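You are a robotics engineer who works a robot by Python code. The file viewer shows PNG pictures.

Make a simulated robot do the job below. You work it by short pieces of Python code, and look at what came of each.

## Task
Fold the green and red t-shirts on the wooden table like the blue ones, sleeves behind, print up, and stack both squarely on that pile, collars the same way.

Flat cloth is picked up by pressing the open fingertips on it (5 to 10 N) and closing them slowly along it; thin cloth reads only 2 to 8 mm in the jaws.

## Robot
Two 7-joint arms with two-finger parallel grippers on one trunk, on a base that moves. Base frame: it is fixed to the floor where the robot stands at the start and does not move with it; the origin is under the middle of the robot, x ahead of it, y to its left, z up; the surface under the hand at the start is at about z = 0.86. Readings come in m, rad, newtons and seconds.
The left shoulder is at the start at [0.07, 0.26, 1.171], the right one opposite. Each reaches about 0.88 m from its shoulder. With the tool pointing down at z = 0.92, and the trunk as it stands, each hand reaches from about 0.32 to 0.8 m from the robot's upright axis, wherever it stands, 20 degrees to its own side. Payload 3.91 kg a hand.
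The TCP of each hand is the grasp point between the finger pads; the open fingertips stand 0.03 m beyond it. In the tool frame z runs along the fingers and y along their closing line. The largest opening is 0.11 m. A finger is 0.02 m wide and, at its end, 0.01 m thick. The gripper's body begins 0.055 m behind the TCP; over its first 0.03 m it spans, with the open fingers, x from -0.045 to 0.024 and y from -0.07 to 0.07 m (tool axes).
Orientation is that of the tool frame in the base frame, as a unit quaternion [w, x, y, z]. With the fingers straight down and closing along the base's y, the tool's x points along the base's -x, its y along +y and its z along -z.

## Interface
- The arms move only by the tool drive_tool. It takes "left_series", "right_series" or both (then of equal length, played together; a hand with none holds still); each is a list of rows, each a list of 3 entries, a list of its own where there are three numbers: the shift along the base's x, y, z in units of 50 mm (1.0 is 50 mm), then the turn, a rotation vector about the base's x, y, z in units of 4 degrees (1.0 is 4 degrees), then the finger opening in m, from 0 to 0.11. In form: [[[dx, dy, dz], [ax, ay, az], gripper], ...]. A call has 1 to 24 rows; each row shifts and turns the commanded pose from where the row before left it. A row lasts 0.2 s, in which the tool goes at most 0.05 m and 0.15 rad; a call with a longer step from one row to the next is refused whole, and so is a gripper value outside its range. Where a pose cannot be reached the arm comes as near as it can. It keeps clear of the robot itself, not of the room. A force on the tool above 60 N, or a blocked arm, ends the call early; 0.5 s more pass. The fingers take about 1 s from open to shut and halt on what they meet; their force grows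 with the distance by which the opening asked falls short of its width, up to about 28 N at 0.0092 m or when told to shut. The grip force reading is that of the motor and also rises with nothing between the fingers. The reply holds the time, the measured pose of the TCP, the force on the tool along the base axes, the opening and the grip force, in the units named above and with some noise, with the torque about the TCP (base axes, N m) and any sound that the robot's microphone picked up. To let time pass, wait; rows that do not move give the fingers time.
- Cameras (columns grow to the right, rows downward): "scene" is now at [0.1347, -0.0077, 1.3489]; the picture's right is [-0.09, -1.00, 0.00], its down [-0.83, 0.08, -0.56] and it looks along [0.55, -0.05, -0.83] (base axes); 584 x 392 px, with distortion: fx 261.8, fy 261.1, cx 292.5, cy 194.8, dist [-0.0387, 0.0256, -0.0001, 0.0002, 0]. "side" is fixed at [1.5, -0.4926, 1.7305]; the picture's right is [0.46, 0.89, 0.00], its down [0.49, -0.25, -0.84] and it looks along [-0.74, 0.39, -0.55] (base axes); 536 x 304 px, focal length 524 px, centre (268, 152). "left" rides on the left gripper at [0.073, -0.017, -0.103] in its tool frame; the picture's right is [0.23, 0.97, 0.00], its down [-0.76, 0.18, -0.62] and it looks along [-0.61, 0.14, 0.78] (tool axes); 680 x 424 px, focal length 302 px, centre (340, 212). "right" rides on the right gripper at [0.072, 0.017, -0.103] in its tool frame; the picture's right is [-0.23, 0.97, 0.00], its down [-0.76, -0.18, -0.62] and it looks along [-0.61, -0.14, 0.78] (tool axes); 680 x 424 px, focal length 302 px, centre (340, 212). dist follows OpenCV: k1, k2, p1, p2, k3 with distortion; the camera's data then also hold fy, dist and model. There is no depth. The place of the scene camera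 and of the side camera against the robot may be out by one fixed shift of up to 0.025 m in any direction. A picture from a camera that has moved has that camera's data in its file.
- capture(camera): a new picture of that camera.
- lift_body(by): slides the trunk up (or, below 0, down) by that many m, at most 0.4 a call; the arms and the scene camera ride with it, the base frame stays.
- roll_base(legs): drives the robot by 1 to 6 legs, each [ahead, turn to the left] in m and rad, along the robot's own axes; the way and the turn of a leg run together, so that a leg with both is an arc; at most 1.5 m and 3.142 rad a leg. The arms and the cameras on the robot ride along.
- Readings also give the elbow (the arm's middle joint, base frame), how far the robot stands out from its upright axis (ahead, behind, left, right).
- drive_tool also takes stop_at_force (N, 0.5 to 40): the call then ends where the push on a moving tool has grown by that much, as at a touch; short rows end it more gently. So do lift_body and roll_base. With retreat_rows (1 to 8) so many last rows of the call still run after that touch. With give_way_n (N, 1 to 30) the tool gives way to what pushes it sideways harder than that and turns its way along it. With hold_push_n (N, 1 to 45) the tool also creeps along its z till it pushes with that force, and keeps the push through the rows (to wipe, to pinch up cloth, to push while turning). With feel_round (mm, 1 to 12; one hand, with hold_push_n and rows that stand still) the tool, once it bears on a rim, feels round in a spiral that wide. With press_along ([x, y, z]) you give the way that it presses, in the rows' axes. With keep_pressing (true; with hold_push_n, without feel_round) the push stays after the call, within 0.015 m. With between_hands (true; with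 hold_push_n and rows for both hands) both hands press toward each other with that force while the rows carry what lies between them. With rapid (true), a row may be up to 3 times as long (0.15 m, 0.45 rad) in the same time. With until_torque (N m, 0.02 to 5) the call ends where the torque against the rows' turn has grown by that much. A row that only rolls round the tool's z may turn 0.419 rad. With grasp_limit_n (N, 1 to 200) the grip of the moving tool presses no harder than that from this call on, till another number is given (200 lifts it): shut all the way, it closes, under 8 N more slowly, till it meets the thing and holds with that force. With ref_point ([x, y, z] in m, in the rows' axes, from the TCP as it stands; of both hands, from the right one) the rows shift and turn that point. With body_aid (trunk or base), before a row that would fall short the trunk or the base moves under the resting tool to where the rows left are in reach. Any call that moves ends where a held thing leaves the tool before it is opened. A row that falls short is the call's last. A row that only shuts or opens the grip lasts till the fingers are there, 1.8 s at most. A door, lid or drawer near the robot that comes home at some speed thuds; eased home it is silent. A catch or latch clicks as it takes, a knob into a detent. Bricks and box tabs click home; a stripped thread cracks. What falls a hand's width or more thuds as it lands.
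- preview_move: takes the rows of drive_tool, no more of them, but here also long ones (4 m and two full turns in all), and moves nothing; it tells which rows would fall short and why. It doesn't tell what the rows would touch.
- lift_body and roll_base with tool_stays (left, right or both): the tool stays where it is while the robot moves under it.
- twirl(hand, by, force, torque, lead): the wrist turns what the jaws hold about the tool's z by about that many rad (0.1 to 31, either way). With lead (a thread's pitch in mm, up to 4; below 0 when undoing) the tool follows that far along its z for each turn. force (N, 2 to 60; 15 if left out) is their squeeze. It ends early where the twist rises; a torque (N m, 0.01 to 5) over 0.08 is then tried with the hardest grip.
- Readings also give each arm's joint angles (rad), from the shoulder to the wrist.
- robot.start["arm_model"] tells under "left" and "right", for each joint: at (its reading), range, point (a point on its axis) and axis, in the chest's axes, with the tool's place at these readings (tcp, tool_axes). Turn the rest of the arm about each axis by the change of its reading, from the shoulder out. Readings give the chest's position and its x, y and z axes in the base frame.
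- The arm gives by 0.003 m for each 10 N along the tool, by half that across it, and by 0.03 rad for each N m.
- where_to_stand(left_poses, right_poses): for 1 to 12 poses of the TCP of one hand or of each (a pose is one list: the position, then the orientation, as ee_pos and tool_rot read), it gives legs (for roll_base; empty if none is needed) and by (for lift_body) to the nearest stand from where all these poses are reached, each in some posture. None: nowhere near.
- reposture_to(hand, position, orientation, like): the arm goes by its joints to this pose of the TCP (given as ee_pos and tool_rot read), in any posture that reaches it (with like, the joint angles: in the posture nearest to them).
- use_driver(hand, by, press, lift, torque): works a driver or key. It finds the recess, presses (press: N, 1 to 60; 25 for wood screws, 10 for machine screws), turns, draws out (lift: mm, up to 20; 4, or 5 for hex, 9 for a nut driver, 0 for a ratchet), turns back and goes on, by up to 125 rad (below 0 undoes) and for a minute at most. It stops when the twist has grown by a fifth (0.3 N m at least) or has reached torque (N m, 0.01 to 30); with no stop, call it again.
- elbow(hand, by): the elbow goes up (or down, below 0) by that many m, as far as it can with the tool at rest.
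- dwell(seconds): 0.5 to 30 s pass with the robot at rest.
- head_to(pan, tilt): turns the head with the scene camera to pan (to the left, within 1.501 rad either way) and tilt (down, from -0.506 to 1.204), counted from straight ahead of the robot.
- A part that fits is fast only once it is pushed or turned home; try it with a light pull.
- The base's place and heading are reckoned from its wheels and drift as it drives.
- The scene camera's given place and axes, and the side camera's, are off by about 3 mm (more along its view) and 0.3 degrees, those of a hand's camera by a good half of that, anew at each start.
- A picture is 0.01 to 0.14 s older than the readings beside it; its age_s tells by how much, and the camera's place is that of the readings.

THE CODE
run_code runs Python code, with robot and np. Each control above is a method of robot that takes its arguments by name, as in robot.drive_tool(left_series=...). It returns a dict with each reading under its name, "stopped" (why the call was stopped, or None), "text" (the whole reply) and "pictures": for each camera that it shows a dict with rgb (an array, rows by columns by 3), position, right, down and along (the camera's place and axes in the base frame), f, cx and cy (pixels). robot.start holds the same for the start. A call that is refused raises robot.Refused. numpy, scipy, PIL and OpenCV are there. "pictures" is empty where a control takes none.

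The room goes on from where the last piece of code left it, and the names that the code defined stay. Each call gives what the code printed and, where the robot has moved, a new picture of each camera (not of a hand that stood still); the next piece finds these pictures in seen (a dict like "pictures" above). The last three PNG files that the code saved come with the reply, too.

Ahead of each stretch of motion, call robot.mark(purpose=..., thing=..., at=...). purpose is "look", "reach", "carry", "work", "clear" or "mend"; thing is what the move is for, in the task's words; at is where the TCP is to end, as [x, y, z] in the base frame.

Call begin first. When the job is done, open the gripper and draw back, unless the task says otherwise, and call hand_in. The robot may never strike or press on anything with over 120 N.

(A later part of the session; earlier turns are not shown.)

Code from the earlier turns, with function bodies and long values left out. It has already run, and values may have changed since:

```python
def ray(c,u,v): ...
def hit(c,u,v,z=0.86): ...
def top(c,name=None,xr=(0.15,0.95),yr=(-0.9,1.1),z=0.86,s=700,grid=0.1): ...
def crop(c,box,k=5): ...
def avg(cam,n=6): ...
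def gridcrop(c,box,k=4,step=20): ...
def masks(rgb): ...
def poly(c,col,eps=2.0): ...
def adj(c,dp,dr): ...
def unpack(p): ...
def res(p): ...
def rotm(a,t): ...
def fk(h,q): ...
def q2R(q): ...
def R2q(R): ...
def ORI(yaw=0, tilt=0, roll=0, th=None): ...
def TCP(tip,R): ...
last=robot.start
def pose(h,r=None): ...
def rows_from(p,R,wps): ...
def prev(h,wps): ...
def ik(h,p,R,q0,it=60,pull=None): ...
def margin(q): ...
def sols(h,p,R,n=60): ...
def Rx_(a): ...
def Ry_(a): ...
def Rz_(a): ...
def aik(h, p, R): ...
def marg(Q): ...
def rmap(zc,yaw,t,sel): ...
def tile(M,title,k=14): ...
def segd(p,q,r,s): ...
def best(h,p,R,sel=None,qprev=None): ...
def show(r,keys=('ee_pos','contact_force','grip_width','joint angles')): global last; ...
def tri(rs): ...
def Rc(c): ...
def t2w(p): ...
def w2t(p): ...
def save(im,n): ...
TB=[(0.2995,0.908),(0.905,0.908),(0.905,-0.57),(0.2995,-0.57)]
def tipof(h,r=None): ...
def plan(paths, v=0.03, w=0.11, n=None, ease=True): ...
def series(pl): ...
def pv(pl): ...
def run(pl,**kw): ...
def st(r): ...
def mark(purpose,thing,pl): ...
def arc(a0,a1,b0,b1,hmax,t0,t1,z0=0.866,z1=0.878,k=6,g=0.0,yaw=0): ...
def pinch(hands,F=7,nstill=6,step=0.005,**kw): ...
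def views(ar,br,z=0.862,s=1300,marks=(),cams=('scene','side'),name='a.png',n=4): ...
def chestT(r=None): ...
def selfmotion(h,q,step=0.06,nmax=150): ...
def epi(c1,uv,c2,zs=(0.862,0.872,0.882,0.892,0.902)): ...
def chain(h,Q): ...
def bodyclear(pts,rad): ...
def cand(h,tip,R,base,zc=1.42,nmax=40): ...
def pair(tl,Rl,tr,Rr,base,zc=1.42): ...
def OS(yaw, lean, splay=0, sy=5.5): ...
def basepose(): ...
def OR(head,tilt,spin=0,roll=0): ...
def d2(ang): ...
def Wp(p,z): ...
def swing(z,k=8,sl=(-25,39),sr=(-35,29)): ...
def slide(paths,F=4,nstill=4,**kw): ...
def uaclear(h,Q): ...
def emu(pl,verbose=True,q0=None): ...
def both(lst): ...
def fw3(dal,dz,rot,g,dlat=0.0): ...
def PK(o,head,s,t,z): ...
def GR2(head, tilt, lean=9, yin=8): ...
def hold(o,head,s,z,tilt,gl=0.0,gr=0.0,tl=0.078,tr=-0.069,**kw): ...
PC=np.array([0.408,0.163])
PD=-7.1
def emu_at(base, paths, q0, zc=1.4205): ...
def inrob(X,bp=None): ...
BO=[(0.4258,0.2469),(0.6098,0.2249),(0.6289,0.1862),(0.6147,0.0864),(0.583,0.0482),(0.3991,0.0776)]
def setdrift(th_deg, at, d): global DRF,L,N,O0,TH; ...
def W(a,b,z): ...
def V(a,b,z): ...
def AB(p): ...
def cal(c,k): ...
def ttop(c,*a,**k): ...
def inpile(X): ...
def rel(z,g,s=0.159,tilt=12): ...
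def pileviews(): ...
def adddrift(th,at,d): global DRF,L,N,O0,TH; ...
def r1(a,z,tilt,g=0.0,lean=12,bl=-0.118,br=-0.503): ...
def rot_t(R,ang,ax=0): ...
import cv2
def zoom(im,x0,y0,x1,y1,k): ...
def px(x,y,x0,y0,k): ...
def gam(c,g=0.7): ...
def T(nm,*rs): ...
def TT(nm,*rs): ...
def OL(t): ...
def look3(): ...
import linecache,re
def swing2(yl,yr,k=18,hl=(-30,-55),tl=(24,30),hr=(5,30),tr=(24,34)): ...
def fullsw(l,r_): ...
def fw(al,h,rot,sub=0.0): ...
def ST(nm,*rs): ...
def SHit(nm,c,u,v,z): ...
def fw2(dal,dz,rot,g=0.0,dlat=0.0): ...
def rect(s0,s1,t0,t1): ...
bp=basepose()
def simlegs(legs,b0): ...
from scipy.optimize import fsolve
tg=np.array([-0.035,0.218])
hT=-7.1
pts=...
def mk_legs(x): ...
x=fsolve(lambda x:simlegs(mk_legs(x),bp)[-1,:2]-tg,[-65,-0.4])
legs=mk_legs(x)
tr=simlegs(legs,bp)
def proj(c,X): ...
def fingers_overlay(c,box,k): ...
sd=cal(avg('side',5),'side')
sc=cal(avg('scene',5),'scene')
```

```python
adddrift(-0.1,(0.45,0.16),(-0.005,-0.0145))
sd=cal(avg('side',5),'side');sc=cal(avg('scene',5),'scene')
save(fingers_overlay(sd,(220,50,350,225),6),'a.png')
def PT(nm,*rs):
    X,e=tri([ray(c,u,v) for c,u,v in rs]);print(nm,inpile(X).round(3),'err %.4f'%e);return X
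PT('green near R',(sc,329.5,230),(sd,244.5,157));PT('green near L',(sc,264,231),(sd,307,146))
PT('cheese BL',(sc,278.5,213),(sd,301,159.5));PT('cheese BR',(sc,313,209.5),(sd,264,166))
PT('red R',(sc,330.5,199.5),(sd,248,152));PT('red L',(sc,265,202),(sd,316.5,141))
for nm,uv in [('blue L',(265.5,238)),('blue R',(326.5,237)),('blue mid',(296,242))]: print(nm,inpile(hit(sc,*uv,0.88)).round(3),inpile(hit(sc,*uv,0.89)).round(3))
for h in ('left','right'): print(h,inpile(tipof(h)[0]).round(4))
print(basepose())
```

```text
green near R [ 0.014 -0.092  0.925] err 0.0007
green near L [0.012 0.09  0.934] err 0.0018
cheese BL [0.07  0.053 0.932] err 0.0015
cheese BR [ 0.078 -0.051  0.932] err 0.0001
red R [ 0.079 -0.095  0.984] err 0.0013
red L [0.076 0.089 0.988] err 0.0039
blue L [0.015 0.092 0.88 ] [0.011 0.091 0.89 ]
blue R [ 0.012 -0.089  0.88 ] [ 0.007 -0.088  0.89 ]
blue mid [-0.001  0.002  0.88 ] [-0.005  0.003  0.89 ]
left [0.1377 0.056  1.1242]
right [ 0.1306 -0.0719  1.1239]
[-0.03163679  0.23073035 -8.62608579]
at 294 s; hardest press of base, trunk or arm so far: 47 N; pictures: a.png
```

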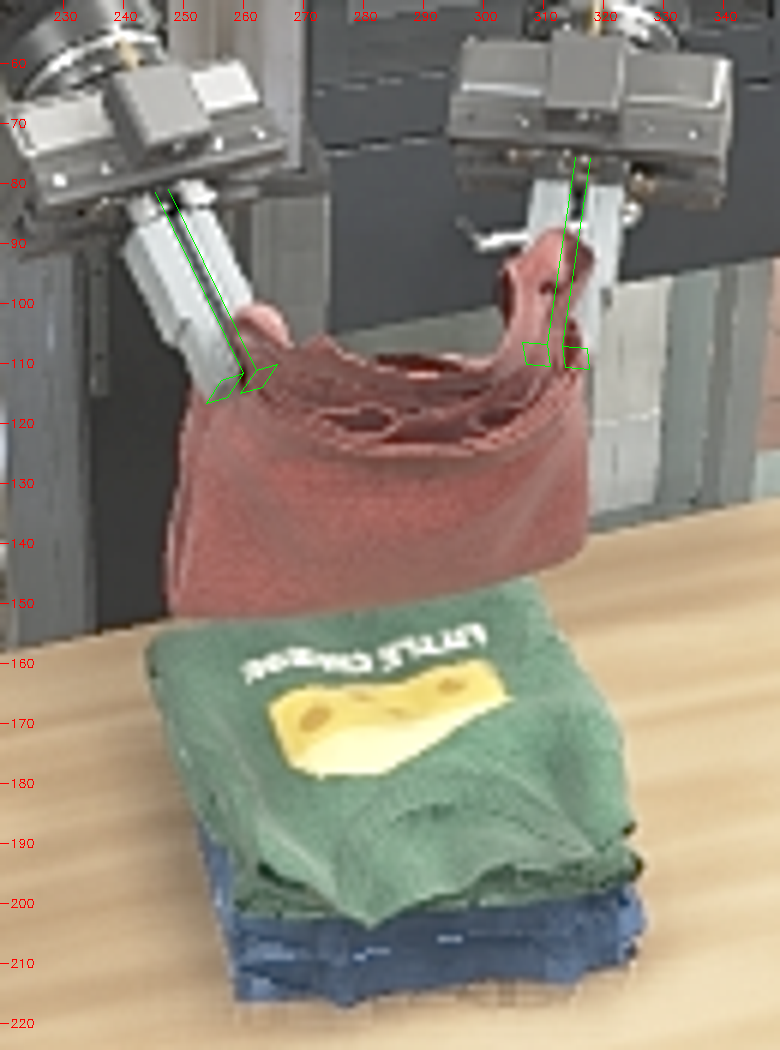

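```python
TLR=dict(tl=0.063,tr=-0.065)
pl=plan(both([hold(PC,PD,0.083,1.085,37,lean=16,yin=13,**TLR)]),v=0.015);t=pv(pl);print(t);emu(pl);assert t.startswith('every')
mark('carry','folded red t-shirt onto the pile',pl)
r=run(pl)
sc=cal(avg('scene'),'scene');sd=cal(avg('side'),'side')
save(np.hstack([gridcrop(gam(sc),(245,145,355,255),7,10),gridcrop(gam(sd),(225,105,335,215),7,10)]),'a.png')
```

```text
every row is in reach
 emu left err 0.0002 min j2 0.38 margin 0.00 (j5) ua 0.058 body 0.200 low 1.150 end [ 1.17  0.38 -1.37  2.08 -1.47 -0.95  2.77]
 emu right err 0.0000 min j2 0.42 margin 0.09 (j5) ua 0.062 body 0.207 low 1.162 end [ 1.14  0.42 -1.33  2.07 -1.38 -0.93  2.6 ]
 emu arm-arm 0.033
stopped None t 295.8 zc 1.4211
  left tip ab [0.4985 0.2152] z 1.0851 F [1.8, -2.8, -2.1] w 0.007 10.1 q [1.18, 0.38, -1.39, 2.08, -1.46, -0.96, 2.78]
  right tip ab [0.4825 0.0886] z 1.0849 F [0.7, 2.0, -0.6] w 0.004 27.9 q [1.23, 0.44, -1.47, 2.08, -1.27, -0.9, 2.62]
at 296 s; hardest press of base, trunk or arm so far: 47 N; pictures: scene, right, left, side, a.png
```

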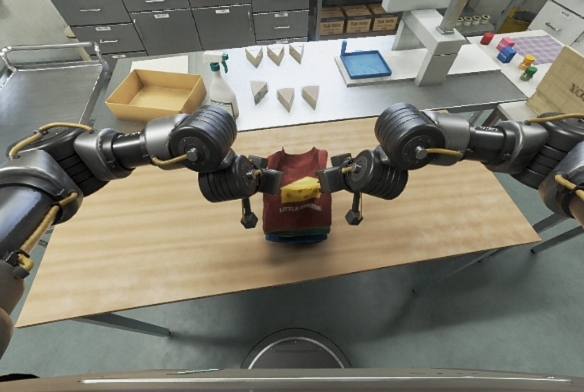

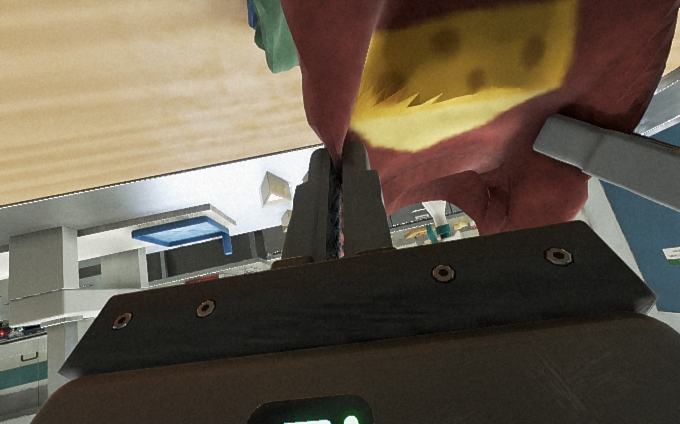

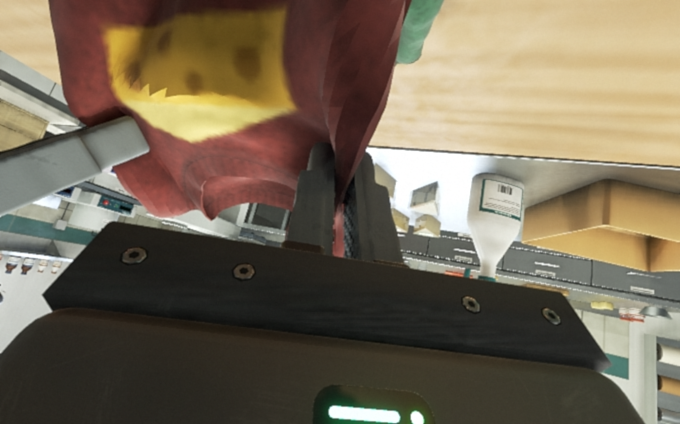

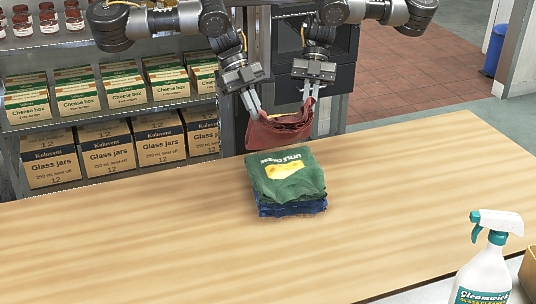

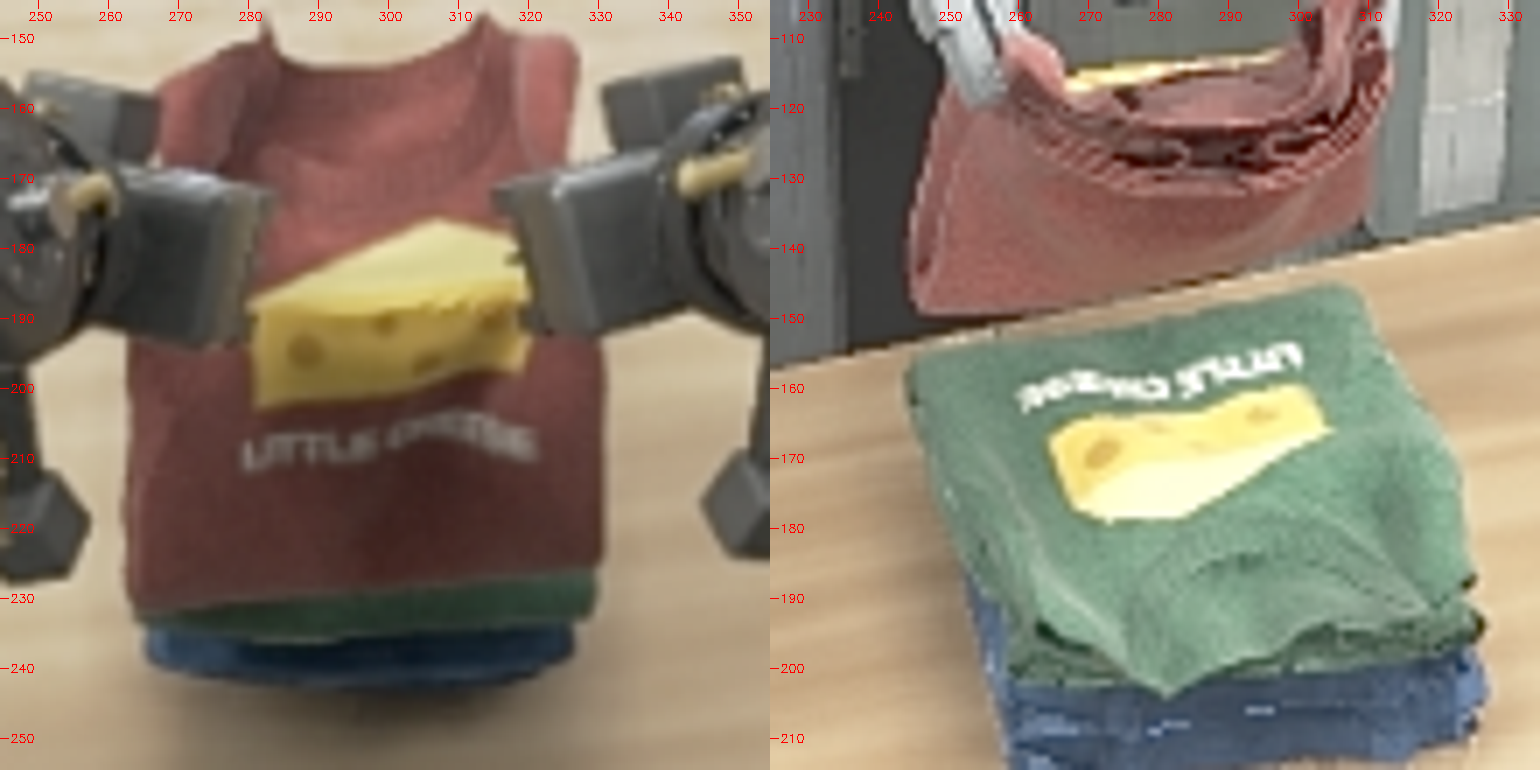

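```python
PT('red R',(sc,330,225.5),(sd,245.5,148.5));PT('red L',(sc,264,231.5),(sd,309.5,134));
for z in (0.955,0.965): print(inpile(hit(sc,297,228.5,z)).round(3))
```

```text
red R [ 0.014 -0.09   0.953] err 0.0015
red L [-0.001  0.093  0.964] err 0.0048
[0.007 0.    0.955]
[0.002 0.    0.965]
at 296 s; hardest press of base, trunk or arm so far: 47 N; pictures: none, as the robot has not moved
```

```python
def hl_(s,z,tilt,dh,lean,yin):
    o=PC+d2(PD)*0.003
    return hold(o,PD+dh,s-0.003,z,tilt,lean=lean,yin=yin,tl=0.064-0.0*dh,tr=-0.064)
lay=[hl_(0.078,1.066,36,-2.5,16,13),hl_(0.105,1.046,31,-1.7,15,12),hl_(0.132,1.013,24,-0.8,13,11),hl_(0.148,0.977,17,0,11,10),hl_(0.153,0.947,12,0,10,10)]
for x in lay: print(inpile(x[0][0]).round(3),inpile(x[1][0]).round(3))
pl=plan(both(lay),v=0.016);t=pv(pl);print(len(pl['left']),t);emu(pl);assert t.startswith('every')
mark('carry','folded red t-shirt onto the pile',pl)
r=run(pl)
views((0.36,0.68),(0.0,0.3),z=0.945,s=2200,marks=[BO])
sc=cal(avg('scene'),'scene');sd=cal(avg('side'),'side')
save(np.hstack([gridcrop(gam(sc),(245,145,355,255),7,10),gridcrop(gam(sd),(230,115,340,225),7,10)]),'b.png')
```

```text
[0.081 0.061 1.066] [ 0.075 -0.067  1.066]
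[0.107 0.061 1.046] [ 0.103 -0.067  1.046]
[0.133 0.062 1.013] [ 0.131 -0.066  1.013]
[0.148 0.064 0.977] [ 0.148 -0.064  0.977]
[0.153 0.064 0.947] [ 0.153 -0.064  0.947]
13 every row is in reach
 emu left err 0.0000 min j2 0.22 margin 0.06 (j5) ua 0.045 body 0.201 low 1.056 end [ 1.1   0.22 -1.36  1.21 -1.19 -0.51  2.18]
 emu right err 0.0002 min j2 0.21 margin 0.18 (j5) ua 0.044 body 0.202 low 1.056 end [ 1.16  0.21 -1.48  1.2  -1.12 -0.41  2.17]
 emu arm-arm 0.010
stopped None t 299.0 zc 1.4215
  left tip ab [0.5678 0.208 ] z 0.9468 F [0.4, -2.3, -0.4] w 0.007 10.0 q [1.12, 0.23, -1.41, 1.23, -1.16, -0.48, 2.21]
  right tip ab [0.5517 0.0816] z 0.9472 F [0.5, 1.6, -0.4] w 0.004 28.2 q [1.17, 0.22, -1.51, 1.21, -1.11, -0.39, 2.19]
Traceback (most recent call last):
  File "code21", line 3, in views
    ims=[ttop(cal(avg(k,n),k),ar,br,z=z,s=s,marks=marks) for k in cams]
         ~~~~^^^^^^^^^^^^^^^^^^^^^^^^^^^^^^^^^^^^^^^^^^^
  File "code68", line 18, in ttop
    c=dict(c);c['position']=np.array(c['position'])-O0;return _ttop(c,*a,**k)
                                                              ~~~~~^^^^^^^^^^
  File "code17", line 16, in ttop
    uv=proj(c,X).astype(np.float32)
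       ~~~~^^^^^
  File "code129", line 5, in proj
    return cv2.projectPoints(np.array([[x,y,z]]),np.zeros(3),np.zeros(3),K,np.array(c['dist'],float))[0][0,0]
           ~~~~~~~~~~~~~~~~~^^^^^^^^^^^^^^^^^^^^^^^^^^^^^^^^^^^^^^^^^^^^^^^^^^^^^^^^^^^^^^^^^^^^^^^^^
cv2.error: OpenCV(4.12.0) /io/opencv/modules/core/src/matrix_transform.cpp:181: error: (-215:Assertion failed) _src.dims() <= 2 && esz <= 32 in function 'transpose'
at 300 s; hardest press of base, trunk or arm so far: 47 N; pictures: scene, right, left, side
```

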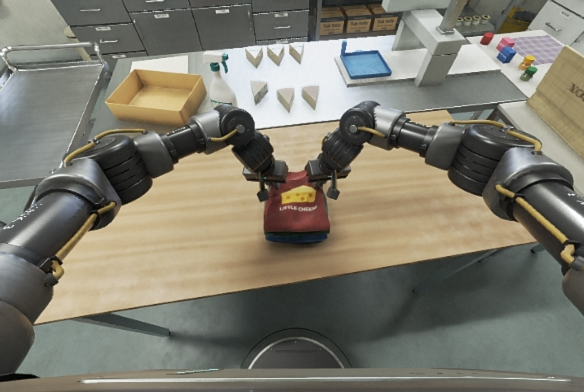

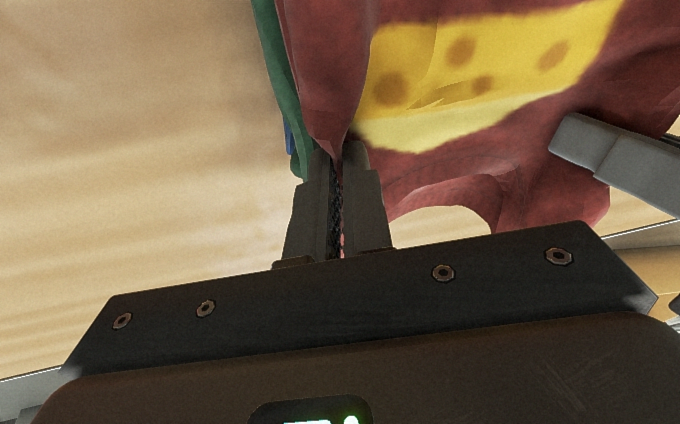

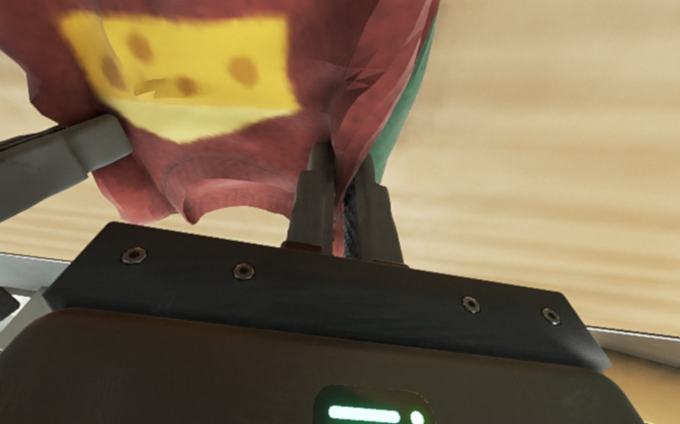

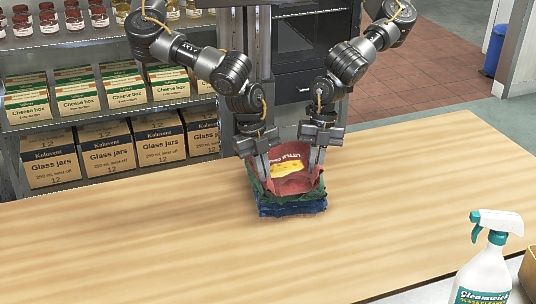

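```python
import ast
srcp=None
for i in range(0,90):
    src=''.join(linecache.getlines('code%d'%i))
    try: tree=ast.parse(src)
    except Exception: continue
    for n_ in tree.body:
        if isinstance(n_,ast.FunctionDef) and n_.name=='proj': srcp=ast.get_source_segment(src,n_)
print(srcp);exec(srcp)
views((0.36,0.68),(0.0,0.3),z=0.945,s=2200,marks=[BO])
sc=cal(avg('scene'),'scene');sd=cal(avg('side'),'side')
save(np.hstack([gridcrop(gam(sc),(245,145,355,255),7,10),gridcrop(gam(sd),(230,115,340,225),7,10)]),'b.png')
```

```text
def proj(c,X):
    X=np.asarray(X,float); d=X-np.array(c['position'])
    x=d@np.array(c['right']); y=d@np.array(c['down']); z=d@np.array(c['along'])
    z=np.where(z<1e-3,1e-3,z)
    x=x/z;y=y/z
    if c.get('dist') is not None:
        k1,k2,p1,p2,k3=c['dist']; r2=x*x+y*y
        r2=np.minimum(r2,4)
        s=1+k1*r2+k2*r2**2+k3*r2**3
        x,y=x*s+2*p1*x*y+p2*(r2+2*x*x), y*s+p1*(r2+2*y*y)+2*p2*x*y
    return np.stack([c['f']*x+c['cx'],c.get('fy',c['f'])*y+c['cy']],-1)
at 305 s; hardest press of base, trunk or arm so far: 47 N; pictures: a.png, b.png
```

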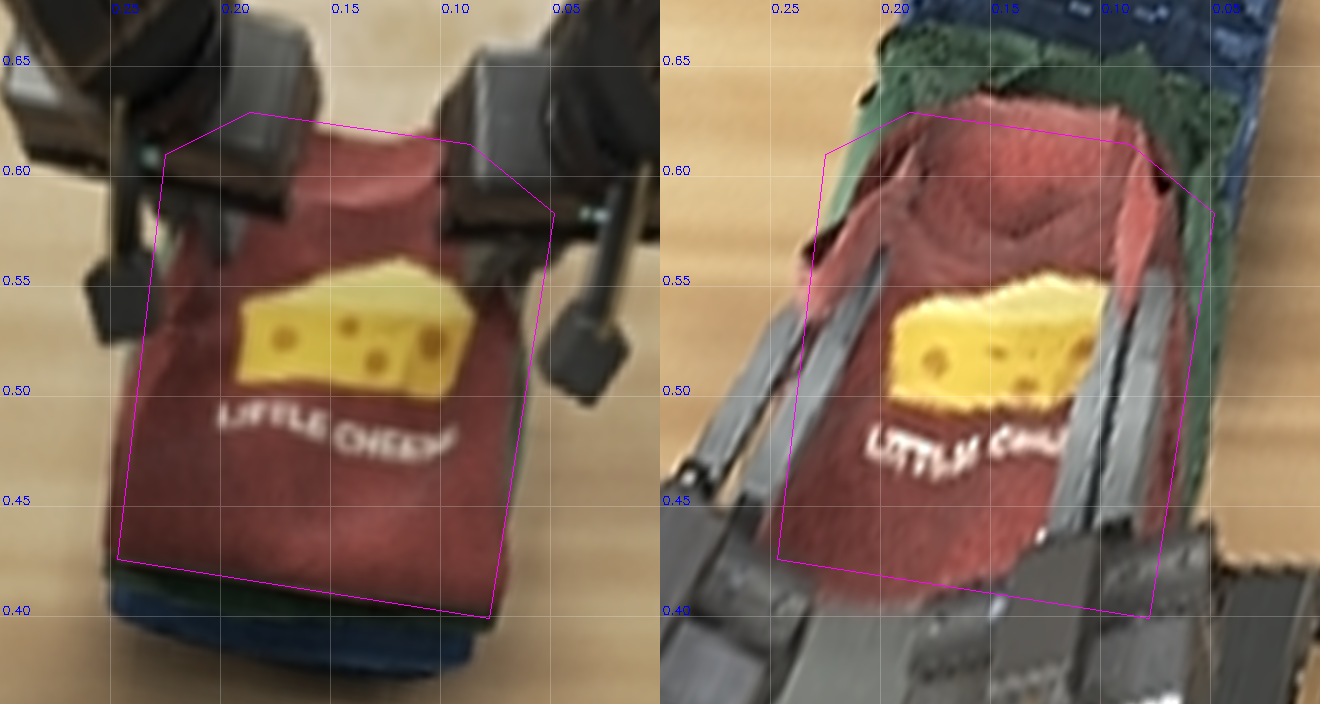

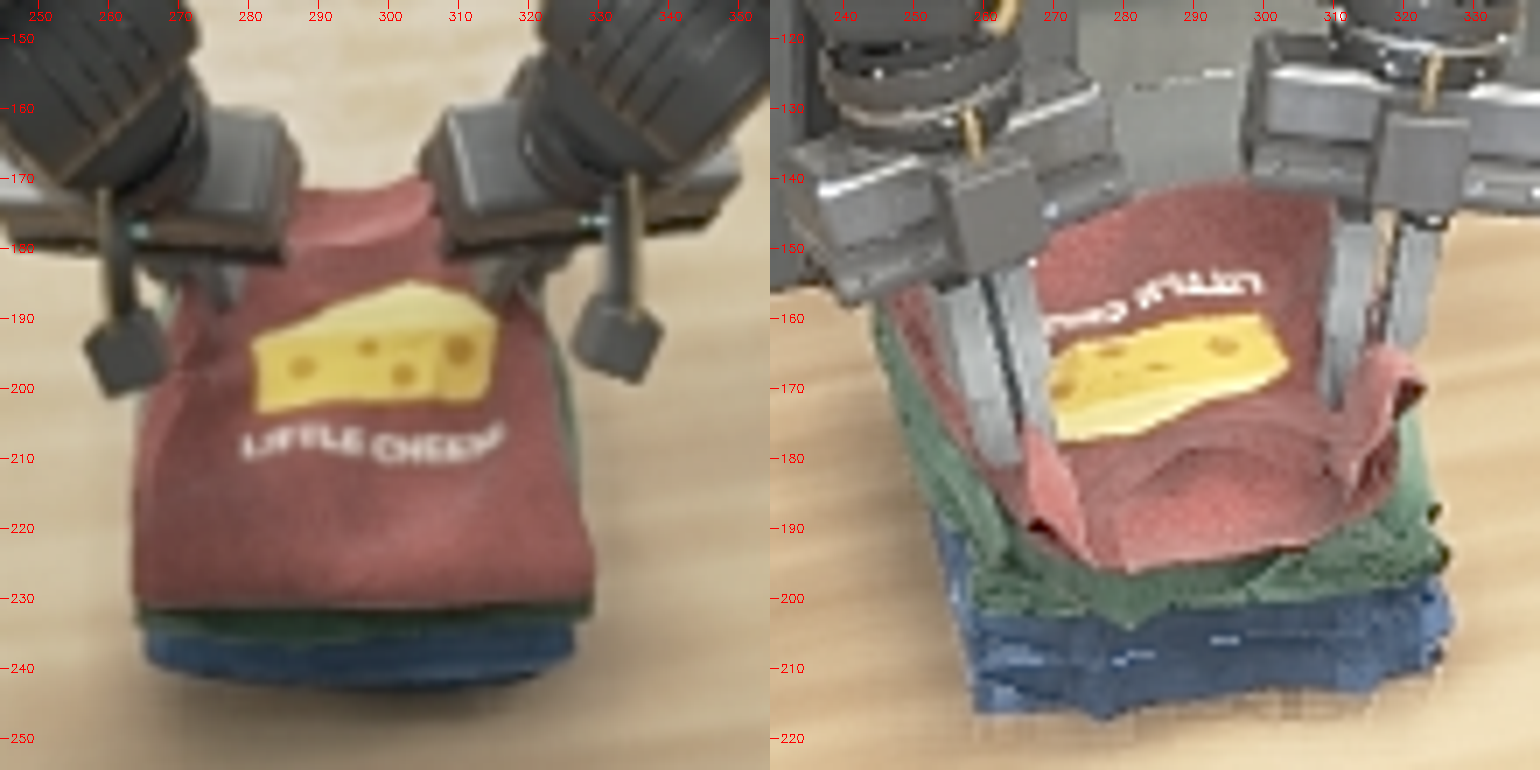

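```python
def rel(z,g,s=0.153,tilt=12):
    d=max(0,(g-0.006)/2);return hold(PC,PD,s,z,tilt,g,g,tl=0.064+d,tr=-0.064-d,lean=10,yin=10)
pl=plan(both([rel(0.951,0.018),rel(0.953,0.04),rel(0.97,0.05),rel(1.02,0.05,0.145,22)]),v=0.016);t=pv(pl);print(t);emu(pl);assert t.startswith('every')
mark('clear','folded red t-shirt',pl)
r=run(pl)
views((0.36,0.68),(0.0,0.3),z=0.95,s=2200,marks=[BO])
sc=cal(avg('scene'),'scene');sd=cal(avg('side'),'side')
save(np.hstack([gridcrop(gam(sc),(245,145,355,255),7,10),gridcrop(gam(sd),(230,115,340,225),7,10)]),'b.png')
```

```text
every row is in reach
 emu left err 0.0001 min j2 0.24 margin 0.19 (j5) ua 0.046 body 0.261 low 1.059 end [ 1.17  0.36 -1.37  1.6  -1.28 -0.65  2.43]
 emu right err 0.0001 min j2 0.23 margin 0.28 (j5) ua 0.045 body 0.264 low 1.059 end [ 1.23  0.36 -1.47  1.59 -1.18 -0.58  2.38]
 emu arm-arm 0.017
stopped None t 308.6 zc 1.421
  left tip ab [0.5622 0.2304] z 1.0204 F [1.3, -0.8, -1.1] w 0.0497 0.1 q [1.18, 0.35, -1.39, 1.6, -1.27, -0.64, 2.45]
  right tip ab [0.5413 0.0591] z 1.0201 F [0.4, 0.4, 0.0] w 0.0506 0.1 q [1.24, 0.36, -1.48, 1.59, -1.18, -0.57, 2.38]
at 309 s; hardest press of base, trunk or arm so far: 47 N; pictures: scene, right, left, side, a.png, b.png
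```

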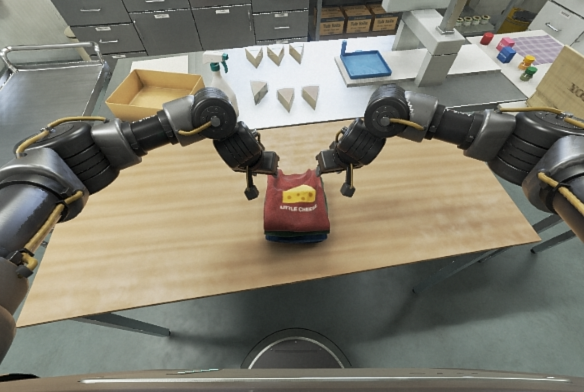

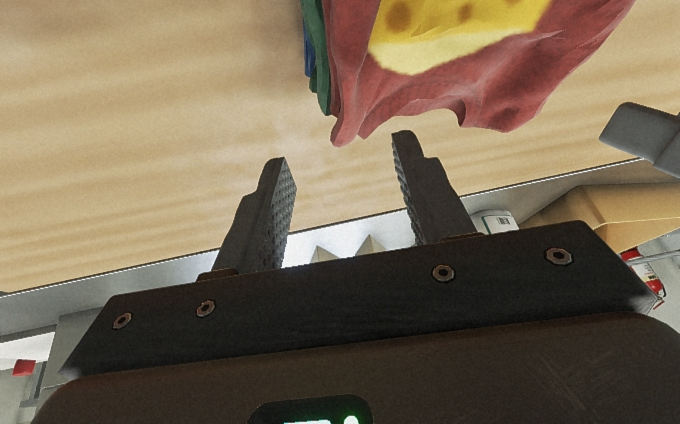

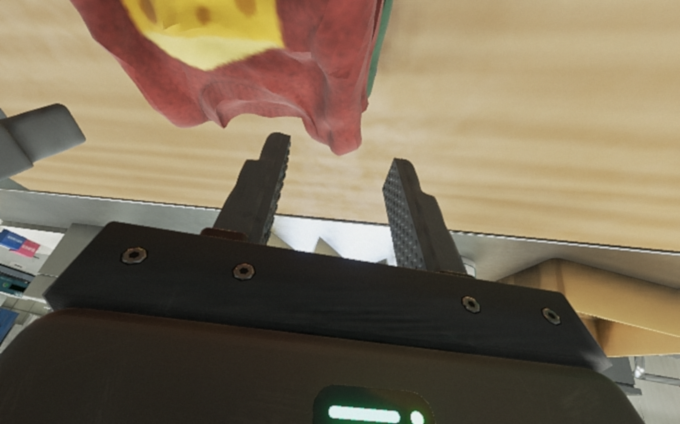

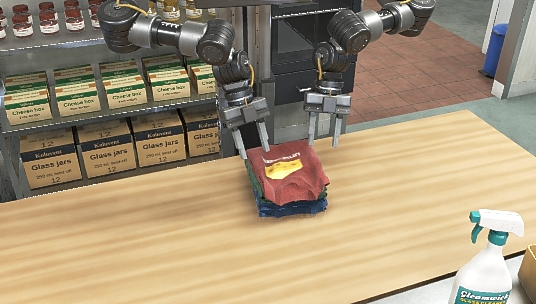

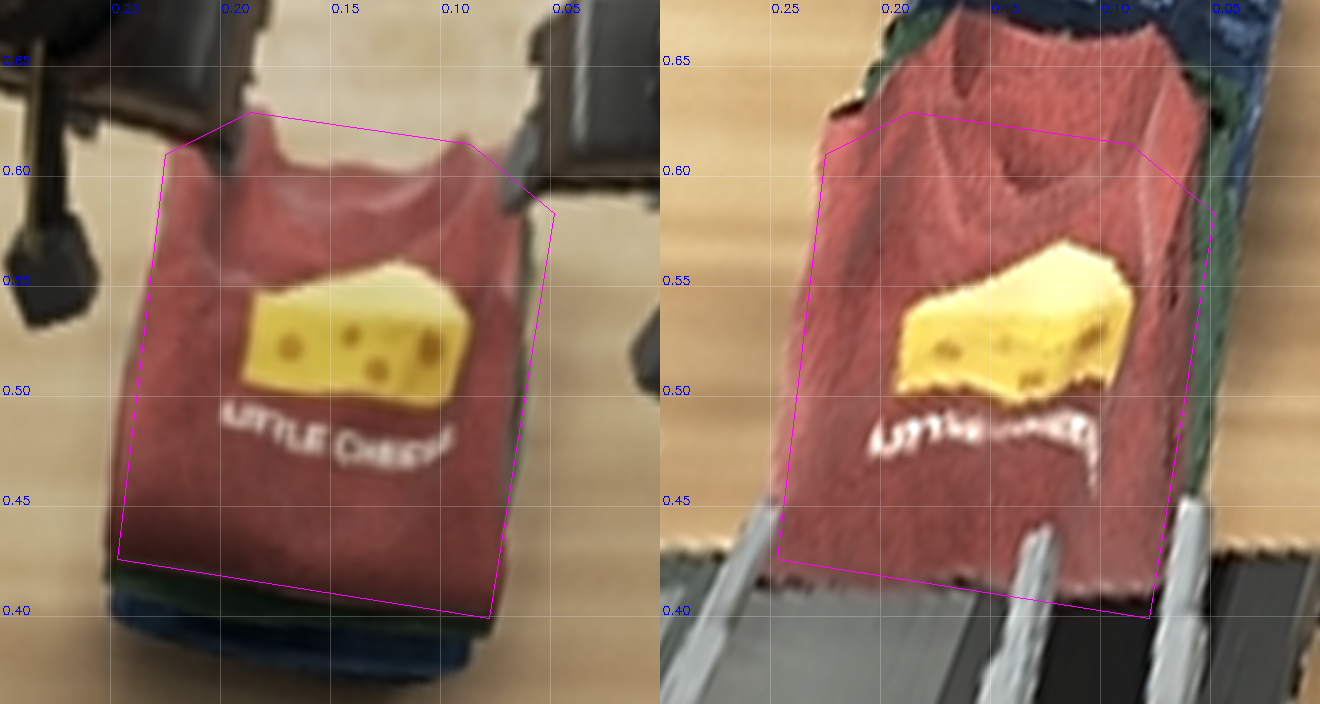

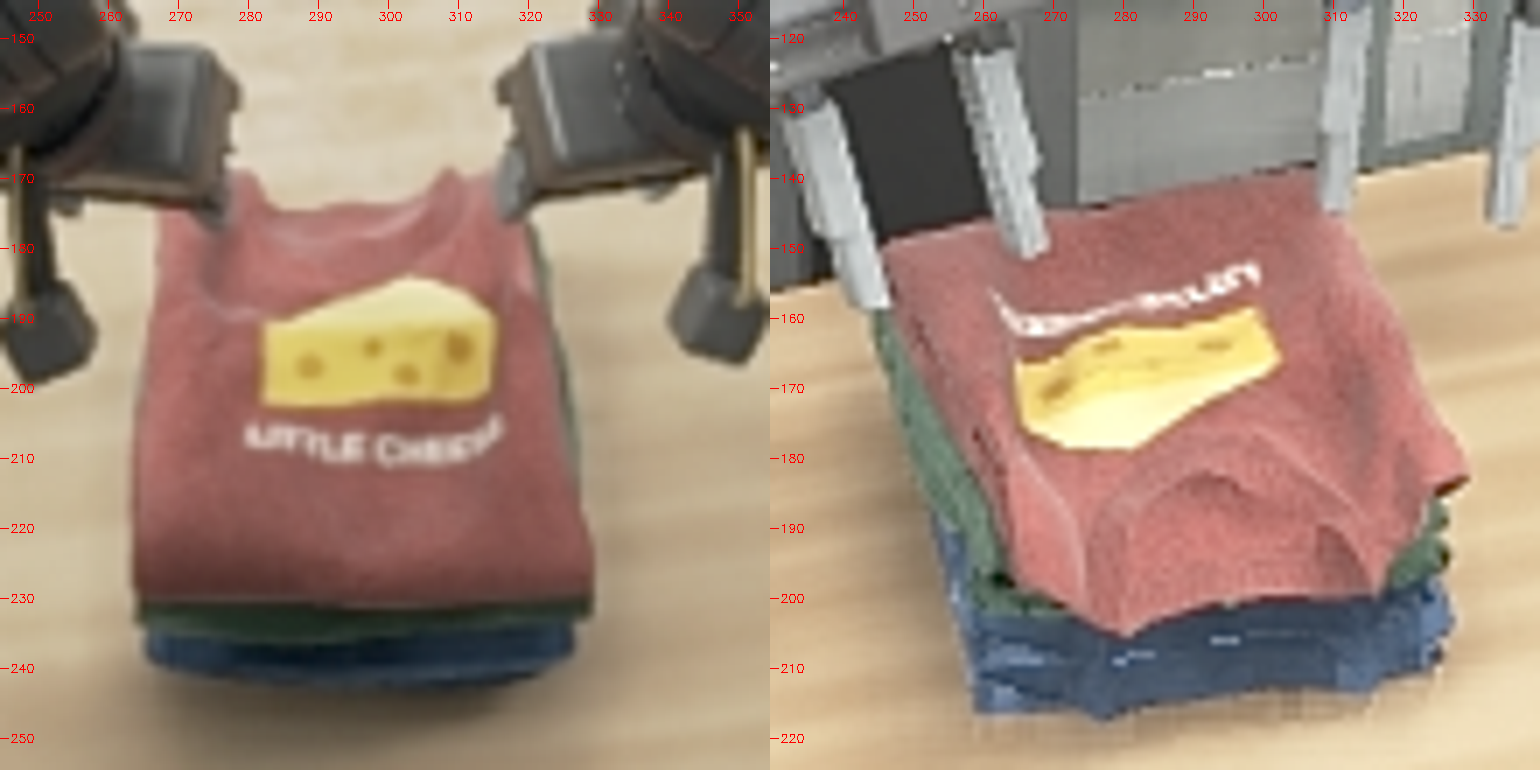

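```python
cr=avg('right',4);cl_=avg('left',4);sd=cal(avg('side',8),'side');sc=cal(avg('scene',8),'scene')
save(np.vstack([gridcrop(gam(cr),(280,0,640,160),4),gridcrop(gam(cl_),(60,0,420,160),4)]),'a.png')
save(gridcrop(gam(sd,0.8),(235,130,335,225),11,10),'b.png')
PT('fold R',(sc,329,228),(sd,246,150));PT('fold L',(sc,264,228),(sd,308,138.5))
PT('collar R',(sc,309,168.5),(sd,280.5,205.5));PT('collar L',(sc,279,169),(sd,316,199.5))
PT('cheese BL',(sc,282,202.5),(sd,298.5,158.5));PT('cheese BR',(sc,314.5,201),(sd,264.5,166.5));PT('cheese top',(sc,303,184),(sd,279,179))
PT('shoulder L',(cl_,358,150),(sd,329,183));PT('shoulder R',(cr,338,145),(sd,264.5,197));
```

```text
fold R [ 0.01  -0.088  0.945] err 0.0014
fold L [0.01  0.09  0.957] err 0.0006
collar R [ 0.239 -0.048  0.924] err 0.0026
collar L [0.238 0.046 0.925] err 0.0017
cheese BL [0.093 0.04  0.952] err 0.0002
cheese BR [ 0.099 -0.055  0.945] err 0.0010
cheese top [ 0.161 -0.028  0.945] err 0.0022
shoulder L [0.213 0.086 0.951] err 0.0013
shoulder R [ 0.219 -0.077  0.942] err 0.0043
at 309 s; hardest press of base, trunk or arm so far: 47 N; pictures: a.png, b.png
```

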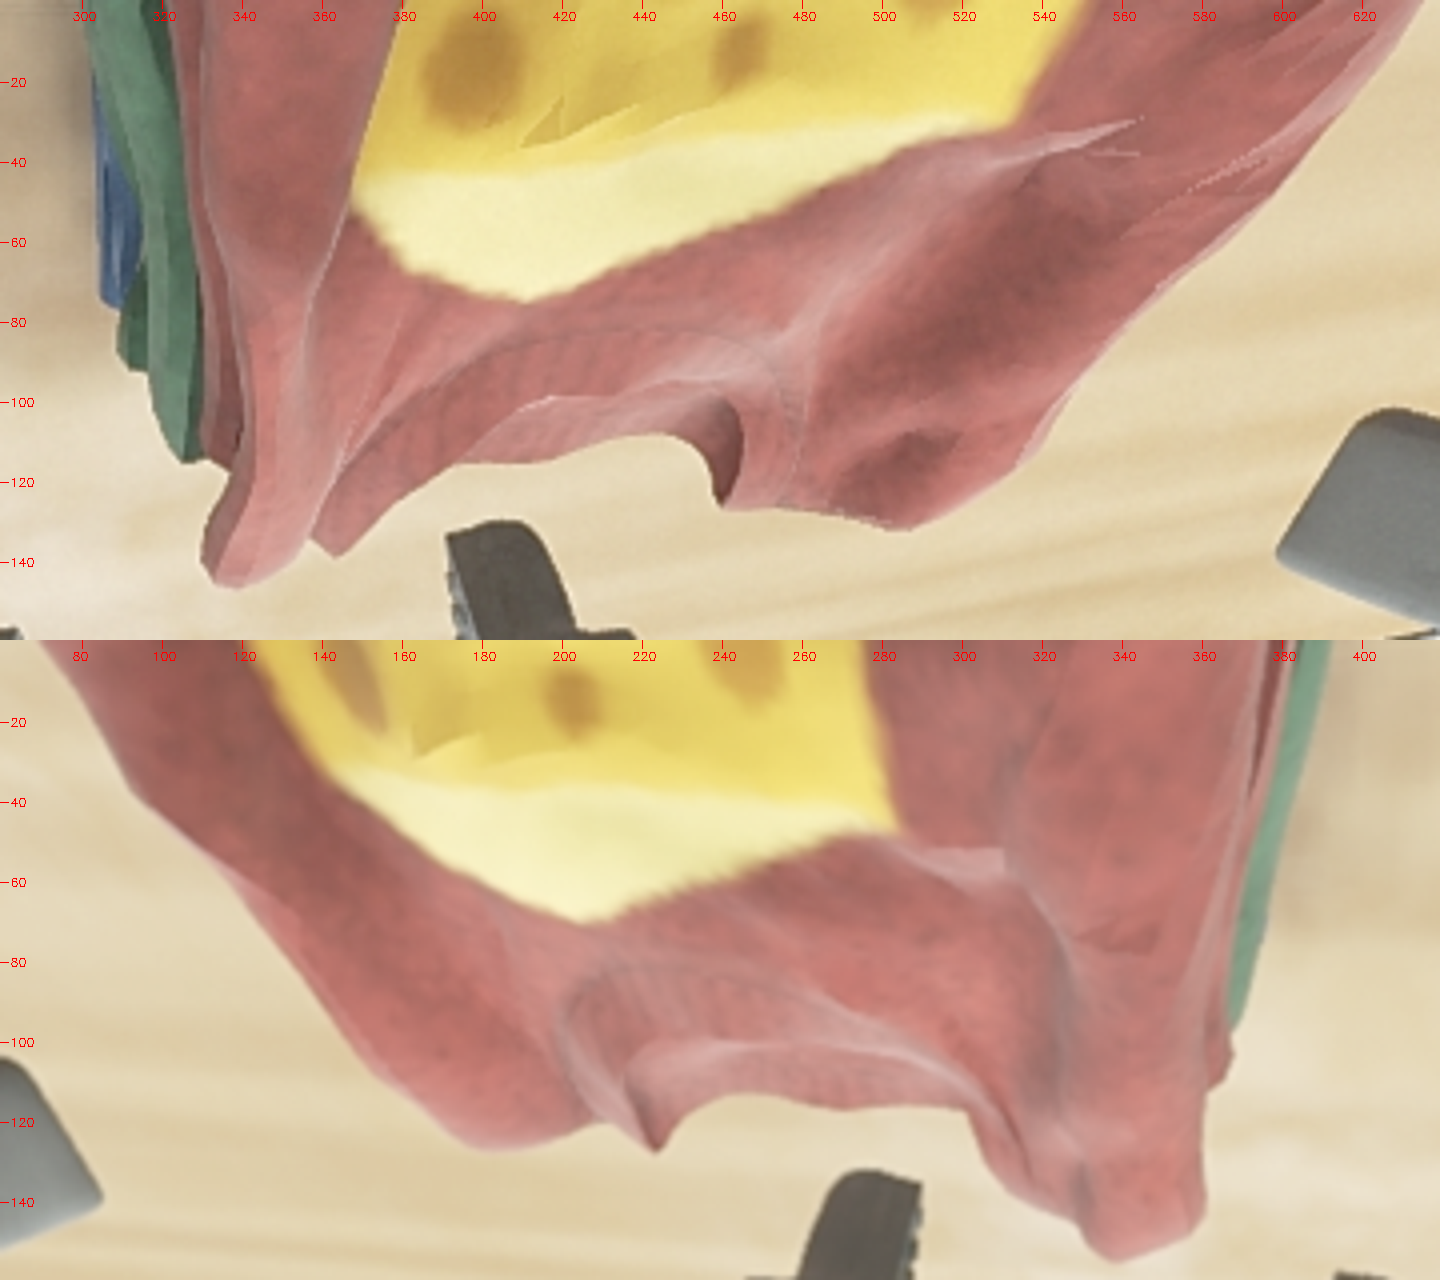

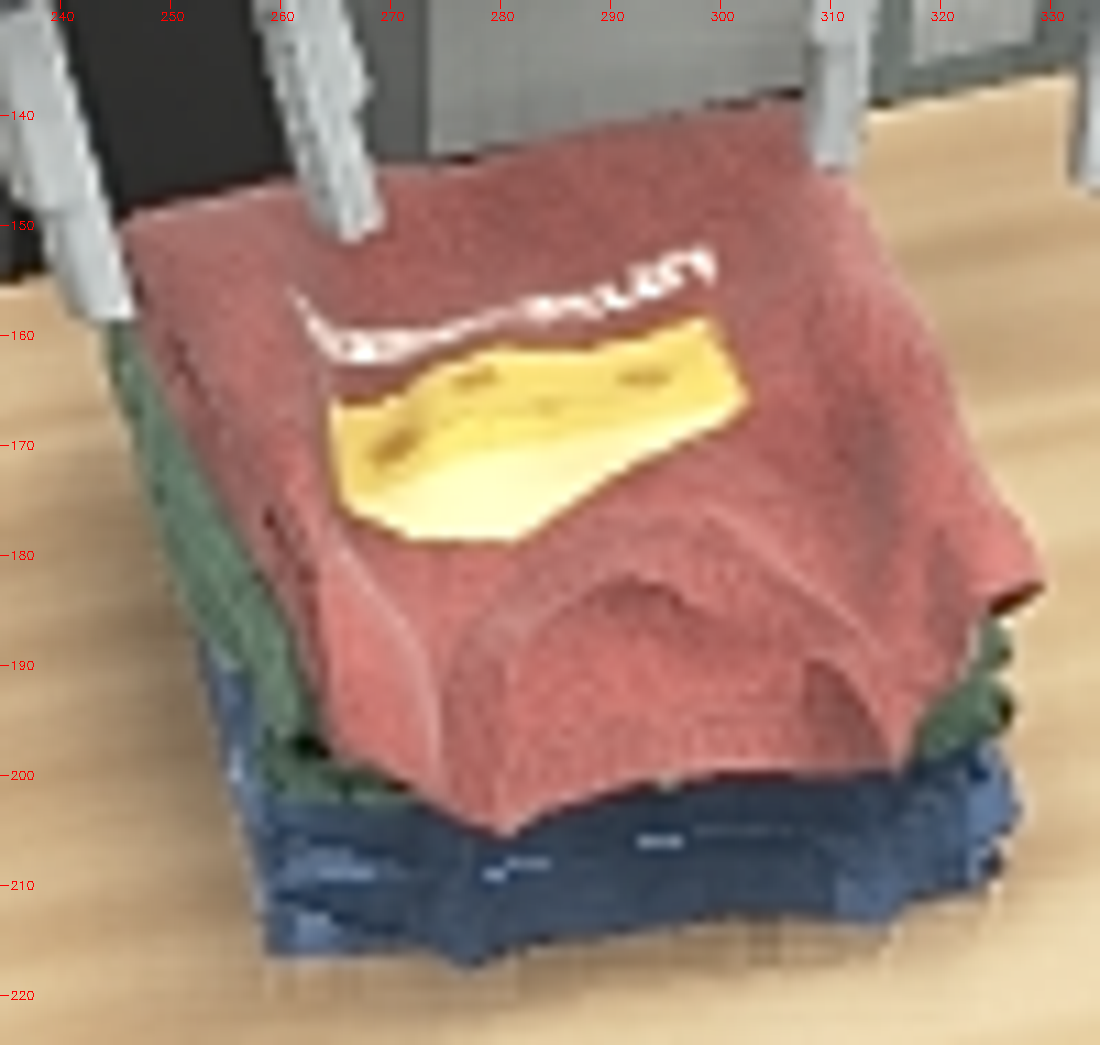

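```python
def sil(cA,ptsA,cB,polyB):
    polyB=np.array(polyB,float);dense=np.concatenate([np.linspace(polyB[i],polyB[i+1],30) for i in range(len(polyB)-1)])
    for u in ptsA:
        best=min((tri([ray(cA,*u),ray(cB,*v)]) for v in dense),key=lambda x:x[1]);print(u,inpile(best[0]).round(3),round(best[1],4))
print('right edge');sil(cl_,[(75,8),(93,37),(120,65),(150,105)],cr,[(329,0),(331,45),(340,75),(342,105),(331,135)])
print('left edge');sil(cr,[(625,12),(597,48),(560,83),(535,115)],cl_,[(374,0),(368,45),(361,85),(358,110),(360,140)])
back=[hold(PC,PD,0.10,1.06,32,0.07,0.07,tl=0.15,tr=-0.15,lean=12,yin=10),hold(PC,PD,0.02,1.09,45,0.08,0.08,tl=0.25,tr=-0.25,lean=12,yin=10)]
pl=plan(both(back),v=0.03);t=pv(pl);print(len(pl['left']),t);emu(pl);
```

```text
right edge
(75, 8) [ 0.118 -0.08   0.957] 0.0002
(93, 37) [ 0.132 -0.078  0.961] 0.0
(120, 65) [ 0.152 -0.074  0.959] 0.0
(150, 105) [ 0.19  -0.079  0.954] 0.0001
left edge
(625, 12) [0.118 0.09  0.961] 0.0
(597, 48) [0.139 0.089 0.963] 0.0
(560, 83) [0.168 0.087 0.957] 0.0001
(535, 115) [0.2   0.089 0.954] 0.001
9 every row is in reach
 emu left err 0.0001 min j2 0.41 margin 0.04 (j4) ua 0.061 body 0.168 low 1.128 end [ 0.89  1.   -1.24  2.48 -1.05 -1.1   2.31]
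 emu right err 0.0001 min j2 0.42 margin 0.10 (j4) ua 0.062 body 0.189 low 1.128 end [ 0.94  1.08 -1.35  2.41 -0.72 -0.99  1.98]
 emu arm-arm 0.081
at 309 s; hardest press of base, trunk or arm so far: 47 N; pictures: scene, side
```

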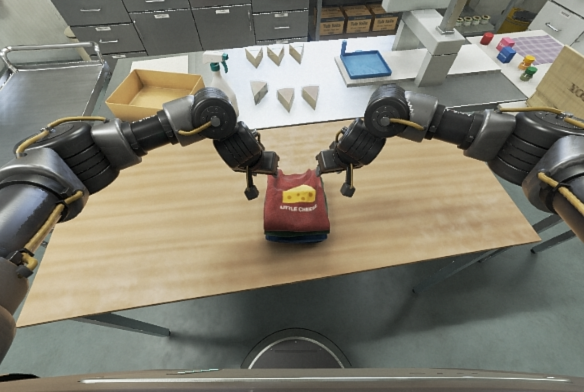

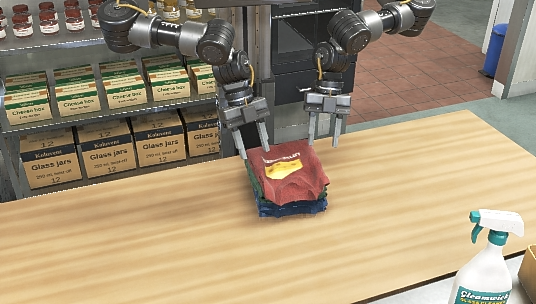

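```python
back=[hold(PC,PD,0.11,1.06,32,0.07,0.07,tl=0.15,tr=-0.15,lean=12,yin=10),hold(PC,PD,0.045,1.085,45,0.08,0.08,tl=0.25,tr=-0.25,lean=12,yin=10)]
pl=plan(both(back),v=0.03);t=pv(pl);print(len(pl['left']),t);emu(pl);assert t.startswith('every')
mark('clear','the pile of t-shirts',pl)
r=run(pl)
views((0.36,0.68),(0.0,0.3),z=0.945,s=2200,marks=[BO])
sd=avg('side',6);sc=avg('scene',6)
save(np.hstack([gridcrop(gam(sc,0.85),(245,150,350,255),7,10),gridcrop(gam(sd,0.85),(232,122,337,227),7,10)]),'b.png')
s0=robot.start['pictures']['side']['rgb']
save(np.vstack([np.asarray(s0),np.asarray(sd['rgb'])]).astype(np.uint8).repeat(2,0).repeat(2,1),'c.png')
```

```text
8 every row is in reach
 emu left err 0.0001 min j2 0.41 margin 0.13 (j4) ua 0.061 body 0.189 low 1.129 end [ 0.89  1.01 -1.25  2.39 -0.88 -1.05  2.12]
 emu right err 0.0002 min j2 0.42 margin 0.18 (j4) ua 0.062 body 0.209 low 1.129 end [ 0.98  1.06 -1.38  2.33 -0.67 -0.94  1.94]
 emu arm-arm 0.085
stopped None t 310.8 zc 1.4214
  left tip ab [0.4834 0.4063] z 1.0849 F [2.4, -1.0, -1.9] w 0.0796 0.0 q [0.94, 1.02, -1.33, 2.38, -0.82, -1.06, 2.09]
  right tip ab [ 0.4205 -0.0911] z 1.0852 F [-0.2, 0.4, 0.2] w 0.0785 0.1 q [0.96, 1.05, -1.35, 2.33, -0.71, -0.94, 1.96]
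at 311 s; hardest press of base, trunk or arm so far: 47 N; pictures: scene, right, left, side, a.png, b.png, c.png
```

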